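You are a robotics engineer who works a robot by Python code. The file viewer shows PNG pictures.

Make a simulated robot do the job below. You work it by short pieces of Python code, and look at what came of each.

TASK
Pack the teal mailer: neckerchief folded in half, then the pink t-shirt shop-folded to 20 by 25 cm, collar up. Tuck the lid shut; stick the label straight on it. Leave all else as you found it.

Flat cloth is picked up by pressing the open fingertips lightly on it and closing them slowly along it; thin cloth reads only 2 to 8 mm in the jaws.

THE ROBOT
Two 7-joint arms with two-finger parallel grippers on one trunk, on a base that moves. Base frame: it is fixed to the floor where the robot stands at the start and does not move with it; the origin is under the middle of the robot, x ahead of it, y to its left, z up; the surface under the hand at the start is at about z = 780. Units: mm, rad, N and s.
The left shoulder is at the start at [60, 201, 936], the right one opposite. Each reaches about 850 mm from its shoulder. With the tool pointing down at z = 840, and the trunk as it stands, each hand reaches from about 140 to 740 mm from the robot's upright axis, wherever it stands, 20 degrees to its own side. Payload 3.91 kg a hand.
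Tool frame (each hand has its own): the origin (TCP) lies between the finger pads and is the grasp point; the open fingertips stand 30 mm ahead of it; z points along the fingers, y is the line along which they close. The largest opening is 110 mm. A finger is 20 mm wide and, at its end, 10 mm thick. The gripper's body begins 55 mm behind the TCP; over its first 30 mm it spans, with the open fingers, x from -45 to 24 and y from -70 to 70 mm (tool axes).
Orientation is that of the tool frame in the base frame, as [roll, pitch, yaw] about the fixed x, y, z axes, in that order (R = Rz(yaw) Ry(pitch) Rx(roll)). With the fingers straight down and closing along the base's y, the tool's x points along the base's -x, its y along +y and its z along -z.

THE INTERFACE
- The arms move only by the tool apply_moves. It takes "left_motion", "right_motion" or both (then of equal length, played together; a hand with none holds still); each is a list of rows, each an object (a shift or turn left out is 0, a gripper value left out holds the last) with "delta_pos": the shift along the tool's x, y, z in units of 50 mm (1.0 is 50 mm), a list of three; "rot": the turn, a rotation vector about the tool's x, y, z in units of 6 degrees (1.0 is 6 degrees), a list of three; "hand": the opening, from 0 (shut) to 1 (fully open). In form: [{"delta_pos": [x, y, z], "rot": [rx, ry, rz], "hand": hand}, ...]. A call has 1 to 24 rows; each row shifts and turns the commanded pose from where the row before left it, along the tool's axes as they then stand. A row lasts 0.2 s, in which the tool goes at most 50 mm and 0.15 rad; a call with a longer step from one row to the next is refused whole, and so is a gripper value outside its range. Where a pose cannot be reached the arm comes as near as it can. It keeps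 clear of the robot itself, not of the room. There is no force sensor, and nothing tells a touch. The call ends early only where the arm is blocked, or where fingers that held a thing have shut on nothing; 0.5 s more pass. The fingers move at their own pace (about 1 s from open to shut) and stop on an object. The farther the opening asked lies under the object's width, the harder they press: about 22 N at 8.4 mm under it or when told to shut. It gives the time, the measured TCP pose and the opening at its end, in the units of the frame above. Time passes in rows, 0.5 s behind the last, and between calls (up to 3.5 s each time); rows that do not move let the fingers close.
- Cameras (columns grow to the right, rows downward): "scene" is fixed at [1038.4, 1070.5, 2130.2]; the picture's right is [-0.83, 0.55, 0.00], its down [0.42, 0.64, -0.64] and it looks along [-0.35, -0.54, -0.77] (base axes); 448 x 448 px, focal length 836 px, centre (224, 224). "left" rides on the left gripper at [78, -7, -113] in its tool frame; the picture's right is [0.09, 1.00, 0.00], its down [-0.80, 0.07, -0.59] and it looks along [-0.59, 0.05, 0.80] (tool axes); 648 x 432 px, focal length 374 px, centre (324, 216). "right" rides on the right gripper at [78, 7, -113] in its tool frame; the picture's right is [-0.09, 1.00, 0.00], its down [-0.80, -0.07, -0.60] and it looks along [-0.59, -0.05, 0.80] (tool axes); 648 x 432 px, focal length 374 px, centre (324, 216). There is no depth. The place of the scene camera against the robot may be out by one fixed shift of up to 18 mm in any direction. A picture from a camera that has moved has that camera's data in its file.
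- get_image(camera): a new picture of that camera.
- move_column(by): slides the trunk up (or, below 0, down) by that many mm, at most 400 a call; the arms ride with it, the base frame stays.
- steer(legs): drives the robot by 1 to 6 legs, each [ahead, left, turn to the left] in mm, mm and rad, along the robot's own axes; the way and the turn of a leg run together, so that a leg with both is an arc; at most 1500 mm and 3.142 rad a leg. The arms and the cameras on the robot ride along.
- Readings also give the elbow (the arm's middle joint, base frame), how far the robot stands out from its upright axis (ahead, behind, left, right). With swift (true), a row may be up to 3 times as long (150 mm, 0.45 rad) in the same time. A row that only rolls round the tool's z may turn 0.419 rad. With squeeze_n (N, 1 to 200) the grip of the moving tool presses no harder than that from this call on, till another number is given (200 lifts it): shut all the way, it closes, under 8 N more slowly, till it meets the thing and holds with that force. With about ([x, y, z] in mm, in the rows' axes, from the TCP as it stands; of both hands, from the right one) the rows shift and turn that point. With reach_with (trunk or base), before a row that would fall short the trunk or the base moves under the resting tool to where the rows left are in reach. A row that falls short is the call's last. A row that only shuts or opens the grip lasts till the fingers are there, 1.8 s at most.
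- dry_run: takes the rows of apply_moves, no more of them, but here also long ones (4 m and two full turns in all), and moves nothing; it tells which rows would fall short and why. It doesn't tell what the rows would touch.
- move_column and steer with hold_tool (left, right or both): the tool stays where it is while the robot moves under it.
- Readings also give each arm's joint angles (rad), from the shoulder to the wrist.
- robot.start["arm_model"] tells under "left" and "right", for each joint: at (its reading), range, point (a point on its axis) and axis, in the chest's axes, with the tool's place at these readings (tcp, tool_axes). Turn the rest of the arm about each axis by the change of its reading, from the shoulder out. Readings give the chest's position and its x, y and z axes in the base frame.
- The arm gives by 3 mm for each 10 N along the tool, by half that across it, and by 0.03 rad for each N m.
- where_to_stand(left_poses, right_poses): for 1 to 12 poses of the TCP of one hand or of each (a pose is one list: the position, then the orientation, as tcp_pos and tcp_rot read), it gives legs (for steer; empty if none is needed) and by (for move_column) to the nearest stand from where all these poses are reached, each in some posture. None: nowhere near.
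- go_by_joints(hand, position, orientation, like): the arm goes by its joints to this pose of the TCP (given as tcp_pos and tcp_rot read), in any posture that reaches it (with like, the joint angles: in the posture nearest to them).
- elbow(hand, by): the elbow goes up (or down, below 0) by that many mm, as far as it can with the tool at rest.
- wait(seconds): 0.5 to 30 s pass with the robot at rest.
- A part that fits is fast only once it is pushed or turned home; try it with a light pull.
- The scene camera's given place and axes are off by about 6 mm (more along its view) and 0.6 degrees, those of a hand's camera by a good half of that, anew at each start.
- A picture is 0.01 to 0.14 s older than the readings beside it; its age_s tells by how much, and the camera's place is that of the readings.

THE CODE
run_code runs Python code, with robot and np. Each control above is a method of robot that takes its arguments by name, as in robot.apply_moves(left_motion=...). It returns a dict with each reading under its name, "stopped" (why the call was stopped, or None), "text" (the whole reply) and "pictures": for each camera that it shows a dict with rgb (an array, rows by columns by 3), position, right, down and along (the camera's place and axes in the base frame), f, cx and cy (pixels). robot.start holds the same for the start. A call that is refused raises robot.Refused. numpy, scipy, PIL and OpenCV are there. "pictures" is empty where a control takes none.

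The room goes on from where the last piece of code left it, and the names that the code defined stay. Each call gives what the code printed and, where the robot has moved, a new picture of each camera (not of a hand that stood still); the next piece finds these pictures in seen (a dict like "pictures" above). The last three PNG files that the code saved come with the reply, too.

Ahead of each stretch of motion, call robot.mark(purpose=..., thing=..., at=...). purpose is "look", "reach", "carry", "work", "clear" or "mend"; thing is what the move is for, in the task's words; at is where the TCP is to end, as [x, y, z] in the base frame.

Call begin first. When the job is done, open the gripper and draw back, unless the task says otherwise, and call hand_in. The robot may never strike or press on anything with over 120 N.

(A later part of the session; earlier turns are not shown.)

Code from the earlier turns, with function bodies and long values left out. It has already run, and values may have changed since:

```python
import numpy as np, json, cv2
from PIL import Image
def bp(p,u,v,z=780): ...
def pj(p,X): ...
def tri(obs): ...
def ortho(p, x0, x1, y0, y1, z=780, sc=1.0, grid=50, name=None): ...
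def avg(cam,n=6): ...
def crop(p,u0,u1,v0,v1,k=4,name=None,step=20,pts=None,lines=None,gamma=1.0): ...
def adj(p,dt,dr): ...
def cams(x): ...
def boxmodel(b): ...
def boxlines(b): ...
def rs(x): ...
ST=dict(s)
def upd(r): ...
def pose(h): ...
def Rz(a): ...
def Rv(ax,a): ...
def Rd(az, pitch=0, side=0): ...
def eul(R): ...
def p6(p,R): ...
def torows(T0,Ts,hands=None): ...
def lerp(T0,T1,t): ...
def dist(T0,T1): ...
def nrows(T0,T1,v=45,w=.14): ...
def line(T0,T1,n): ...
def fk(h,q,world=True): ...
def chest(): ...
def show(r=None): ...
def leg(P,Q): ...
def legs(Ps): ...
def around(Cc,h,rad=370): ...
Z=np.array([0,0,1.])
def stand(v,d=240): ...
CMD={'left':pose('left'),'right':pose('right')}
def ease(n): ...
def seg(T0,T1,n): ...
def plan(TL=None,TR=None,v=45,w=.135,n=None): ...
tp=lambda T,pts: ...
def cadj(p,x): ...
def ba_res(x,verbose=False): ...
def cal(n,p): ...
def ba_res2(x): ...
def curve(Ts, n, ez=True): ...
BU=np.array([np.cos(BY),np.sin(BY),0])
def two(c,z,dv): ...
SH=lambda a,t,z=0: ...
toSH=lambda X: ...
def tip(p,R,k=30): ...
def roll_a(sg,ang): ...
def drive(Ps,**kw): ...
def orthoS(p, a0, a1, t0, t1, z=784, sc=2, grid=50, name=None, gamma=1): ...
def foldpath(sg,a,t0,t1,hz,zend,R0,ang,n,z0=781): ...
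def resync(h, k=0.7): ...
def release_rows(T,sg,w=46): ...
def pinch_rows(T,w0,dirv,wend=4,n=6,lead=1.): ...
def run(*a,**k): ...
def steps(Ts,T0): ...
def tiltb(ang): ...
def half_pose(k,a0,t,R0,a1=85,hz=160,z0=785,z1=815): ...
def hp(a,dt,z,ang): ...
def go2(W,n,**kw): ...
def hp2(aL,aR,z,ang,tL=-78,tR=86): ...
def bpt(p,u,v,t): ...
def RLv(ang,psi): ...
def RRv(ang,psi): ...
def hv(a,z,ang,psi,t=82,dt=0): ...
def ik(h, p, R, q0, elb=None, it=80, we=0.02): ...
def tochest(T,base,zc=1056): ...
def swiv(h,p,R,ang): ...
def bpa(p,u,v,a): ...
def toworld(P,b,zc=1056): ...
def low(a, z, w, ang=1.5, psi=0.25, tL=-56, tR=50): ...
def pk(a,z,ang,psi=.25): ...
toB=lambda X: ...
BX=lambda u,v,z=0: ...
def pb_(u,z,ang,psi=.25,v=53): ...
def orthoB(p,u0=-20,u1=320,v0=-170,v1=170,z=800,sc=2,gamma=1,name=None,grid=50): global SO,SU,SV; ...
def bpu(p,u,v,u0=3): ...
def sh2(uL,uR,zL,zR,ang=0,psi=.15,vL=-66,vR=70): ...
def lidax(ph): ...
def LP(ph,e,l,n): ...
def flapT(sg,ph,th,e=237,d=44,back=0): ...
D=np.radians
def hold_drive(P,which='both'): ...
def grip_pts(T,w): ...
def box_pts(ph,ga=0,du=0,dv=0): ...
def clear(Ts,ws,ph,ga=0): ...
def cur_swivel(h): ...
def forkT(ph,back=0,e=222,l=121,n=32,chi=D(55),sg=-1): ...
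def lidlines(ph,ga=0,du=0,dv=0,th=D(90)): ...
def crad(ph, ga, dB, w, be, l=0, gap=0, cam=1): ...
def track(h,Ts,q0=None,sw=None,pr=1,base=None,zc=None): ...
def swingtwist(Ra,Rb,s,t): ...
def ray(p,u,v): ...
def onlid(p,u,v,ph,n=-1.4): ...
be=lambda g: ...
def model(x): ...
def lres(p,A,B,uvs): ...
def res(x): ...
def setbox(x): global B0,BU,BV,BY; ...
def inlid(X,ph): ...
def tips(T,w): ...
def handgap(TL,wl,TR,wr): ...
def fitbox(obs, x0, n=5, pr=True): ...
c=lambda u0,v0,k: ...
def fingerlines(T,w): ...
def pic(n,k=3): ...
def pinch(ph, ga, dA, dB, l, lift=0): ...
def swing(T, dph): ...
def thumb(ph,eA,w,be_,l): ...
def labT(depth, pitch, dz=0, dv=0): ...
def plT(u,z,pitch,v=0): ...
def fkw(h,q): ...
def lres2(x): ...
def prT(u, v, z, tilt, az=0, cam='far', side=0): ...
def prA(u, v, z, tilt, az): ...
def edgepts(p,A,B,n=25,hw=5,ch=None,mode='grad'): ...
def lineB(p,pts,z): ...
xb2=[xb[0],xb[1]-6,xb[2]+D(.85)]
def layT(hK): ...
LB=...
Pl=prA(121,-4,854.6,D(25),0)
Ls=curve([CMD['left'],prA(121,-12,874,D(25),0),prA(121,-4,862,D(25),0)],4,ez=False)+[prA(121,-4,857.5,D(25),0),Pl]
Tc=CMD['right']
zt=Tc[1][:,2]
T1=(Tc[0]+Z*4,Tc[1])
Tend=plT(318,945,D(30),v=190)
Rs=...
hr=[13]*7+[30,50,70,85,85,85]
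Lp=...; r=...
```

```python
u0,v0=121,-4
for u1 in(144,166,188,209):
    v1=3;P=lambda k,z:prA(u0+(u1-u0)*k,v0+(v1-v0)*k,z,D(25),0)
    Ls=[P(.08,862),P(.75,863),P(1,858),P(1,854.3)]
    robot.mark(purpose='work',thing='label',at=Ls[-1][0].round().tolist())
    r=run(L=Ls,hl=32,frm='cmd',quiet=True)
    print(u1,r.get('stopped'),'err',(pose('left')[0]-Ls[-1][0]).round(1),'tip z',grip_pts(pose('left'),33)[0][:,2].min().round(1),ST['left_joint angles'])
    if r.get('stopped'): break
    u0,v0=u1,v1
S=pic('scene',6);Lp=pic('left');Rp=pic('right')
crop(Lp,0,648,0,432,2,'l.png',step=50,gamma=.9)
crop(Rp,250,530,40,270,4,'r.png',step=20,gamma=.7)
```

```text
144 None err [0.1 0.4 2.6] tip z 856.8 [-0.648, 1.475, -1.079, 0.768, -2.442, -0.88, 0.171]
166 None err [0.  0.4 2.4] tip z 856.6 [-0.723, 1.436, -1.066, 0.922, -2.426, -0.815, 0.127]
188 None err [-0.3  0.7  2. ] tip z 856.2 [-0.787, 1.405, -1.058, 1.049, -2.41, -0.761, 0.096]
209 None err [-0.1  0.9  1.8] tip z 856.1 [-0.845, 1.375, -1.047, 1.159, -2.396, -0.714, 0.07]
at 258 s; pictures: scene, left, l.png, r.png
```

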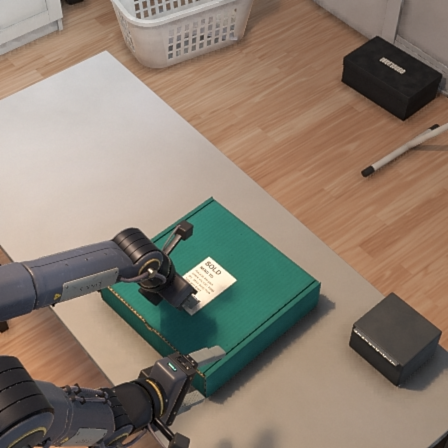

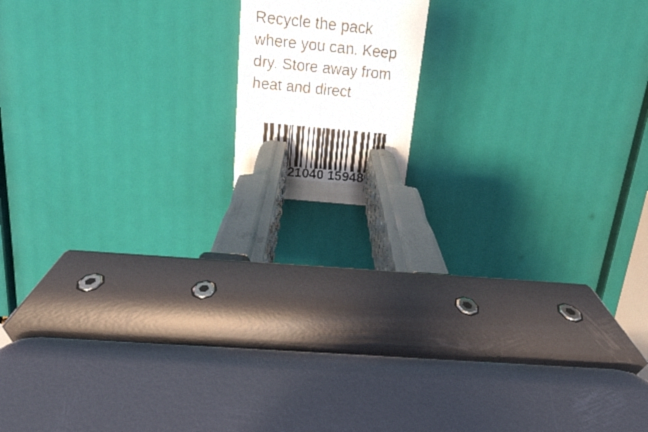

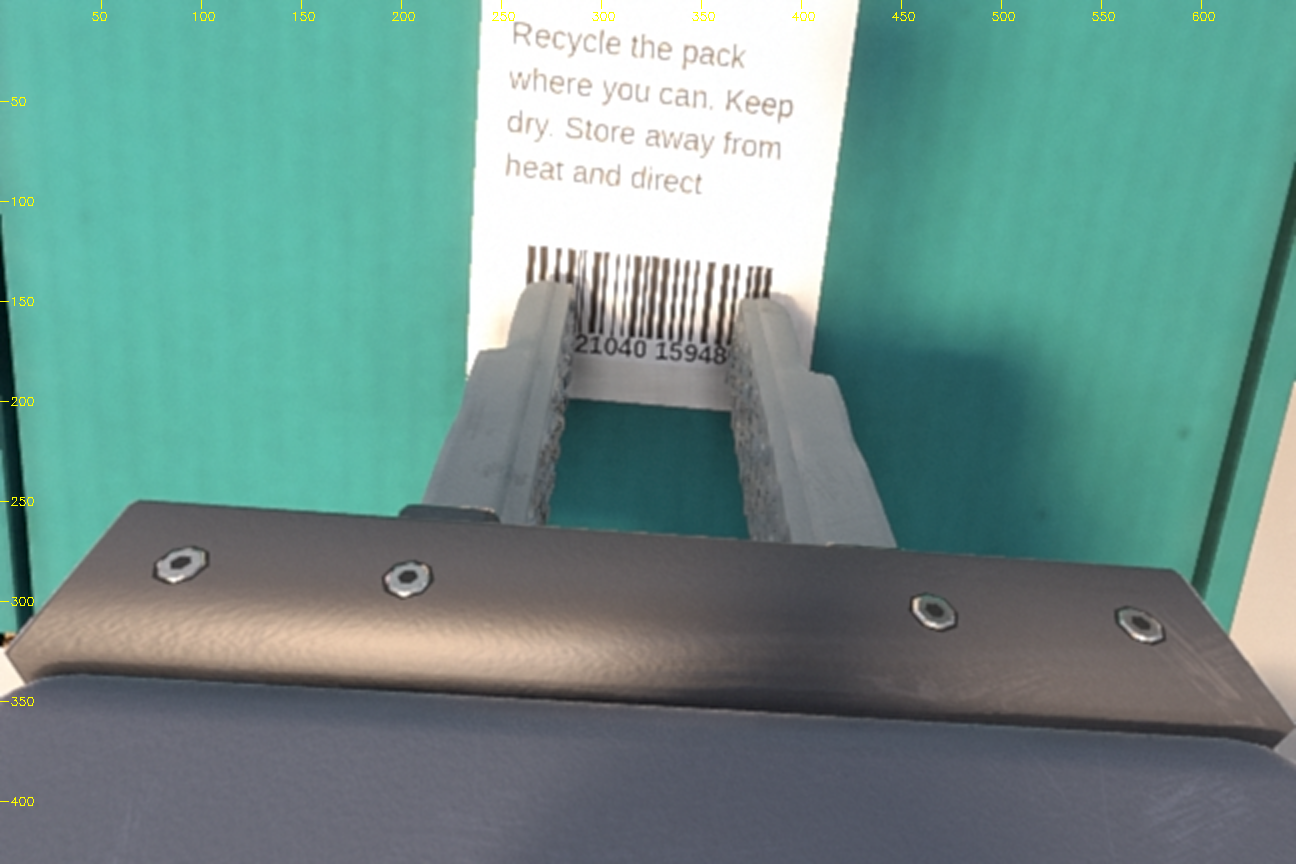

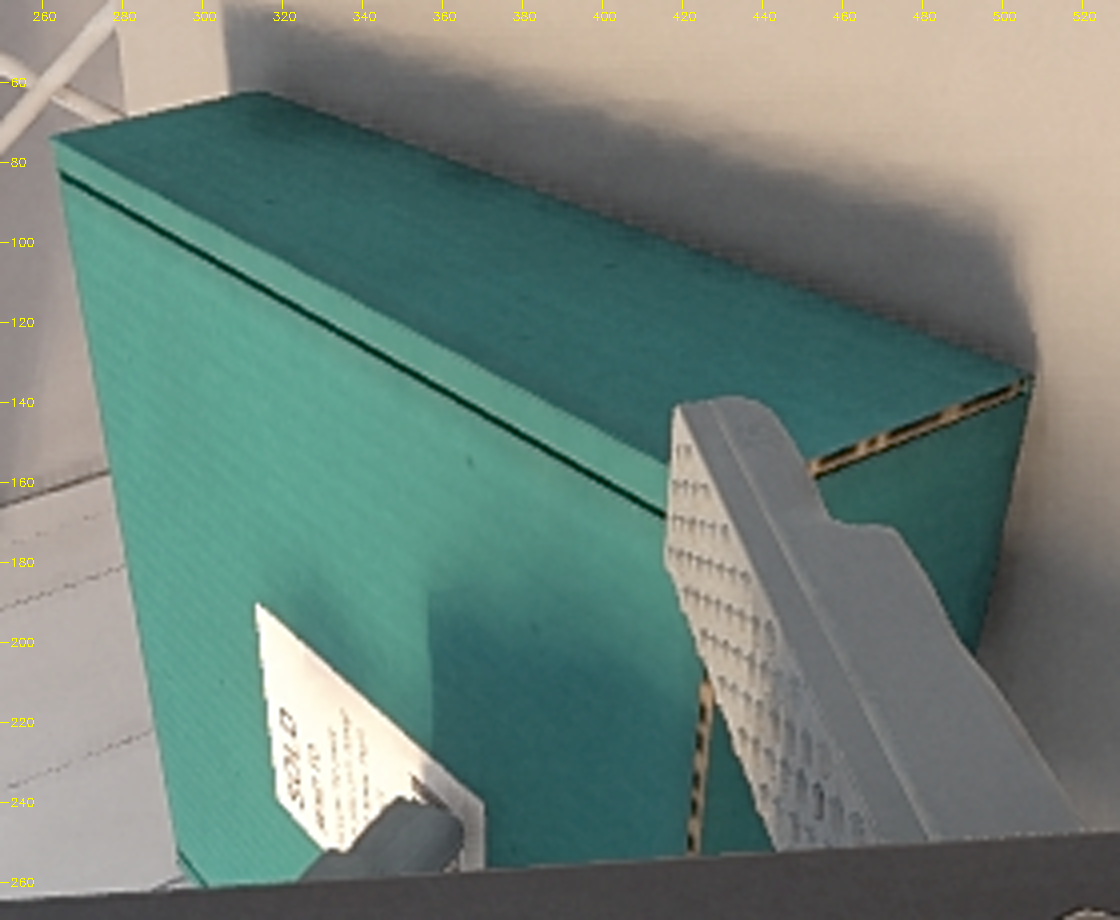

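```python
Tc=CMD['left']
Te=prA(305,-150,985,D(30),0)
Ls=curve([Tc,prA(210,2,885,D(25),0),prA(250,-60,950,D(27),0),Te],9)
print(steps(Ls,Tc))
if run(L=Ls,dry=True):
    robot.mark(purpose='clear',thing='label',at=Te[0].round().tolist())
    r=run(L=Ls,hl=[32,32,45,60,75,88,88,88,88],frm='cmd')
    S=pic('scene',8);Lp=pic('left');Rp=pic('right')
    crop(S,80,448,170,430,3,'s.png',gamma=.85)
    crop(Lp,0,648,0,432,2,'l.png',step=50,gamma=.9)
    crop(Rp,250,530,40,270,4,'r.png',step=20,gamma=.7)
```

```text
[(16, 0.0), (27, 0.01), (30, 0.01), (34, 0.01), (31, 0.01), (29, 0.01), (30, 0.01), (31, 0.01), (16, 0.01)]
every row is in reach
stopped: None t 260.7
left [735.4, 149.0, 1016.6] [-3.14, -0.522, -2.964] w 88.0 q [-1.1, 0.841, -1.265, 1.784, -2.454, -0.571, -0.326] el [1094.0, 269.0, 1342.0]
right [699.2, 485.9, 960.5] [-2.093, -0.007, 1.744] w 85.6 q [-0.244, 0.552, -0.271, 2.162, 0.099, -0.606, -1.871] el [1004.0, 589.0, 1339.0]
base [1259.5, 352.2, -3.038] chest [1258.9, 354.1, 1053.5] out [600.0, 290.0, 300.0, 320.0]
left err [0.1 1.  0.6] 0.003
at 261 s; pictures: scene, left, s.png, l.png, r.png
```

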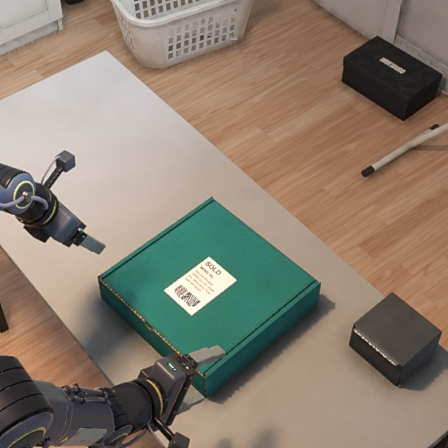

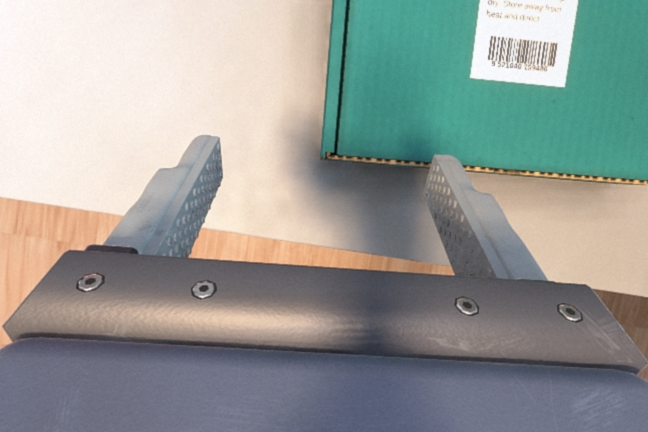

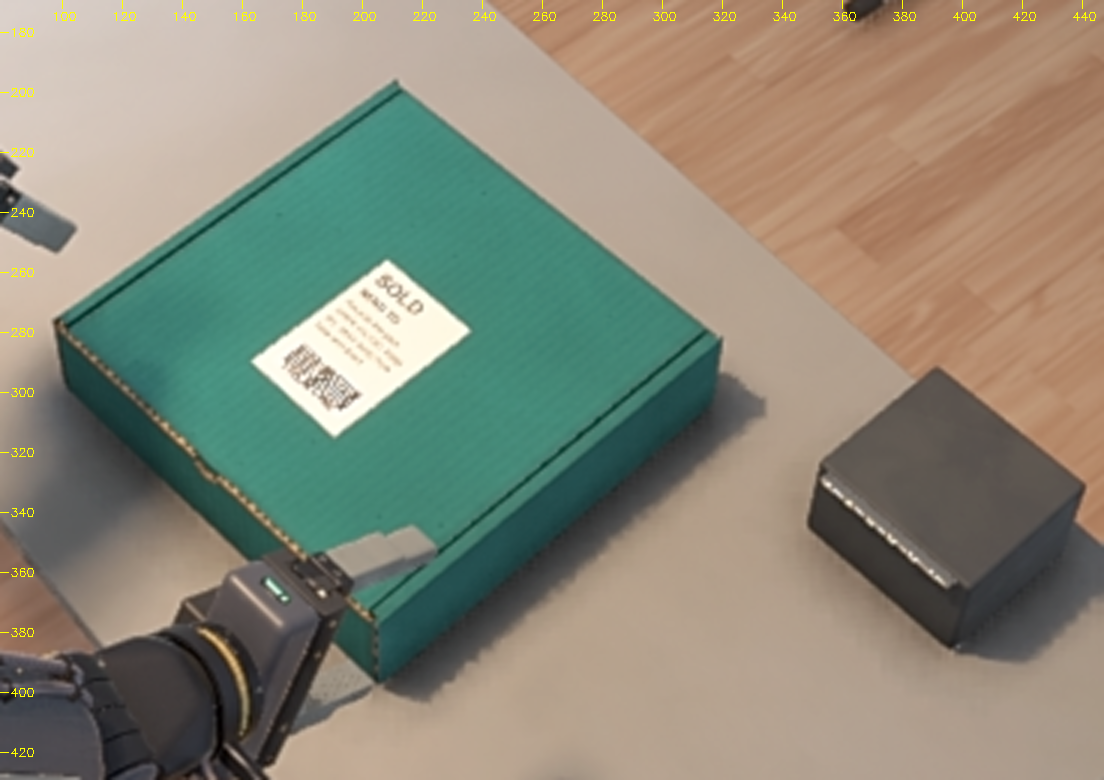

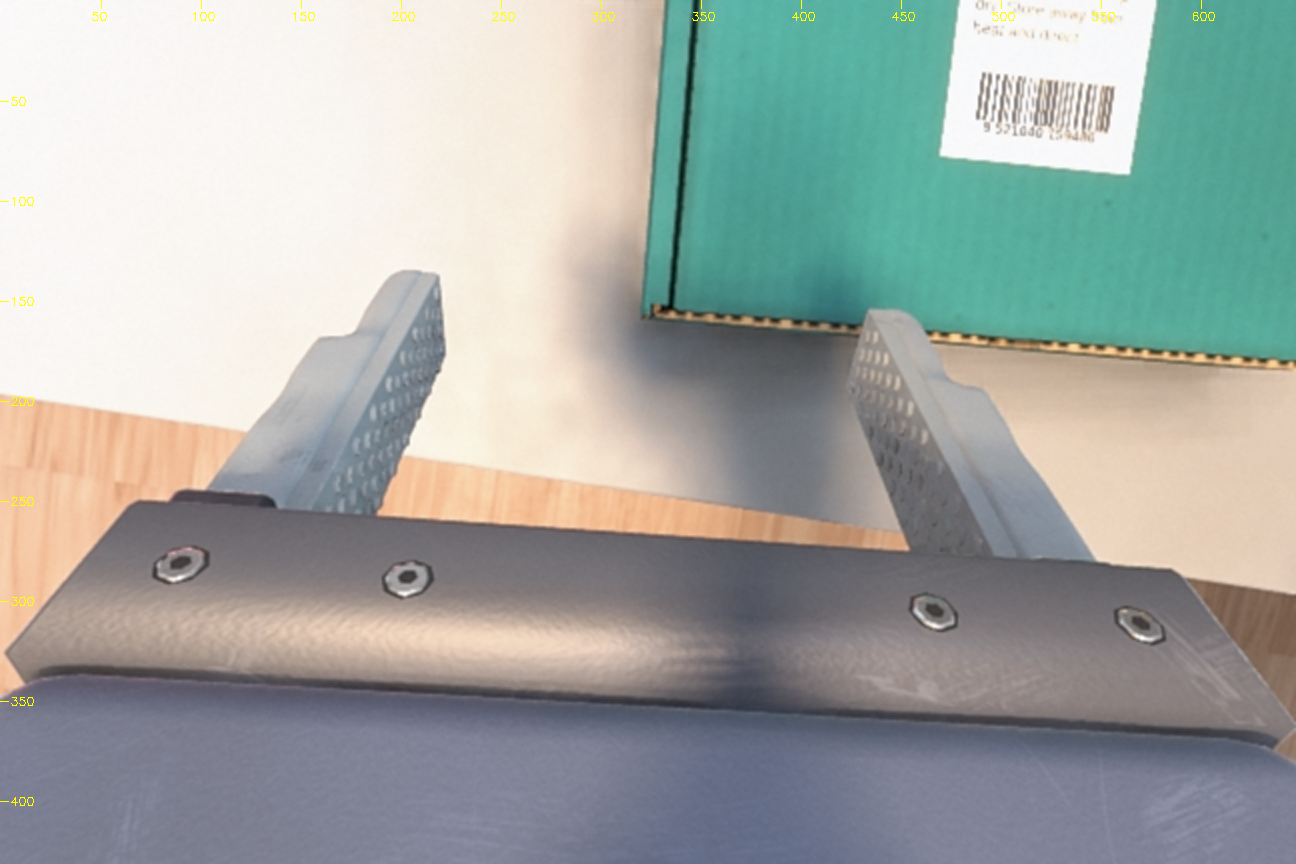

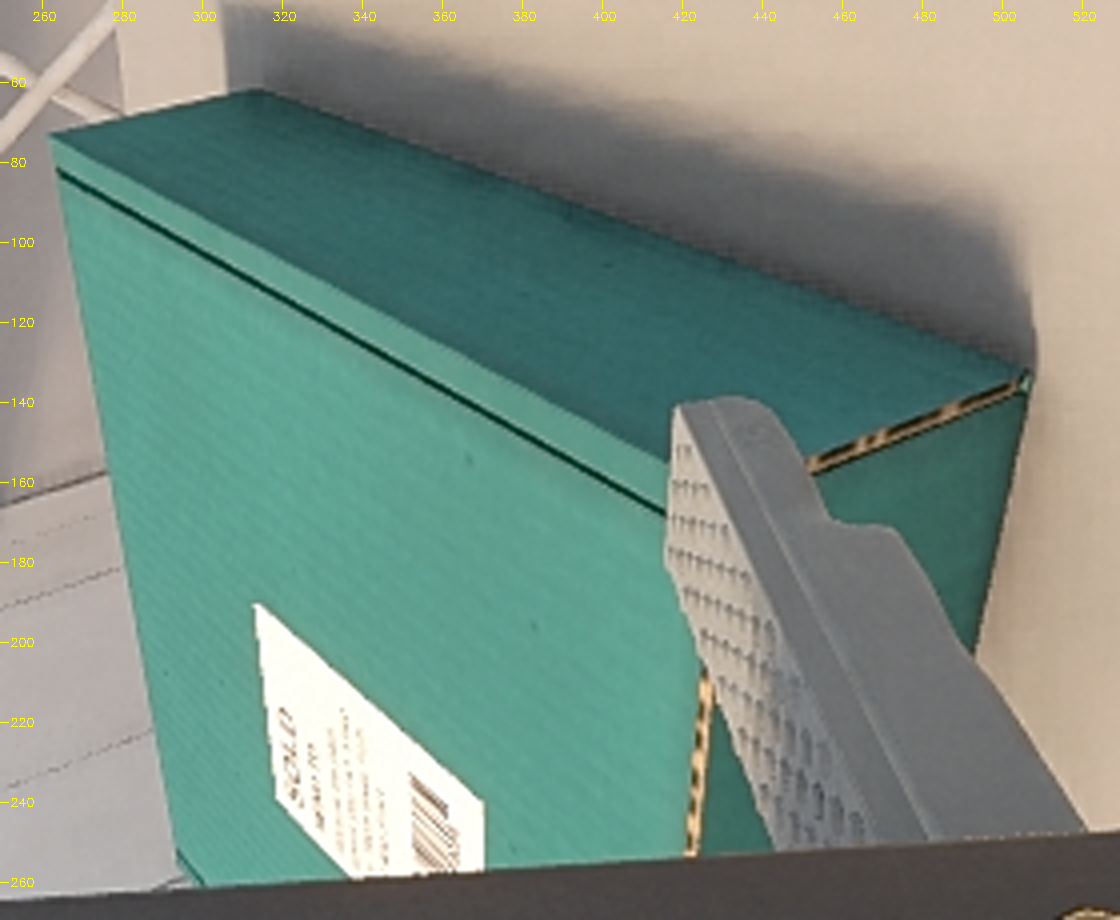

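```python
a=c(80,170,3)
C=[a(388,259),a(471,330),a(335,437),a(251,361)]
for i in range(4):
    A_,B_=np.array(C[i]),np.array(C[(i+1)%4]);print('label edge',i,lineB(S,edgepts(S,A_+(B_-A_)*.12,A_+(B_-A_)*.88,hw=2,ch=0,n=14),856.5))
print('slit R',lineB(S,edgepts(S,a(455,538),a(695,337),hw=1.5,mode='min'),856));print('slit L',lineB(S,edgepts(S,a(75,315),a(390,95),hw=1.5,mode='min'),856))
print('L cam: label side',lineB(Lp,edgepts(Lp,(478.5,4),(470.5,73),hw=3,ch=0),856.5),'\n near',lineB(Lp,edgepts(Lp,(475,78),(560,86.5),hw=3,ch=0),856.5),'\n slit',lineB(Lp,edgepts(Lp,(347.5,4),(336,148),hw=3,mode='min'),856))
s0=robot.start['pictures']['scene']['rgb']
Image.fromarray(cv2.resize(np.hstack([s0,S['rgb'].astype(np.uint8)]),None,fx=1.6,fy=1.6,interpolation=cv2.INTER_CUBIC)).save('cmp.png')
print('mailer moved',np.hypot(xb2[0],xb2[1]).round(),'mm',np.degrees(xb2[2]).round(1),'deg')
```

```text
label edge 0 ('mid', array([114.3,   7.4]), 'angle', np.float64(-0.55), 'rms', 0.11, 'len', 59)
label edge 1 ('mid', array([173.3,  45.6]), 'angle', np.float64(-0.71), 'rms', 0.11, 'len', 88)
label edge 2 ('mid', array([230.3,   6.4]), 'angle', np.float64(-0.53), 'rms', 0.13, 'len', 59)
label edge 3 ('mid', array([172.3, -32.2]), 'angle', np.float64(-0.71), 'rms', 0.1, 'len', 88)
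slit R ('mid', array([124.5, 148.1]), 'angle', np.float64(-0.57), 'rms', 0.11, 'len', 210)
slit L ('mid', array([ 154.7, -132.2]), 'angle', np.float64(-0.84), 'rms', 0.07, 'len', 270)
L cam: label side ('mid', array([195.9, -36.5]), 'angle', np.float64(-0.33), 'rms', 0.09, 'len', 51) 
 near ('mid', array([225.1,   1.9]), 'angle', np.float64(-0.15), 'rms', 0.1, 'len', 69) 
 slit ('mid', array([ 233., -136.]), 'angle', np.float64(-0.05), 'rms', 0.05, 'len', 107)
mailer moved 30.0 mm 4.6 deg
at 261 s; pictures: cmp.png
```

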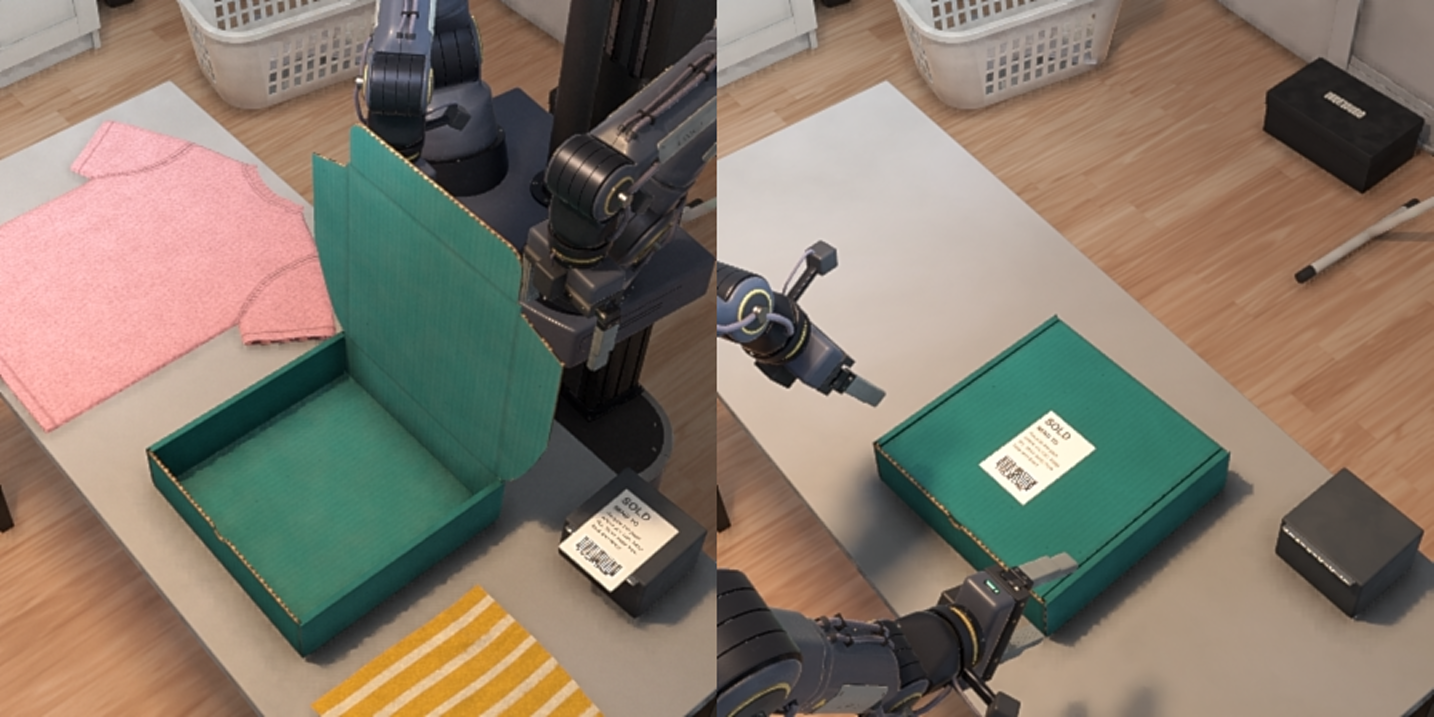

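Request:
hand_in()

```text
Handed in.
```

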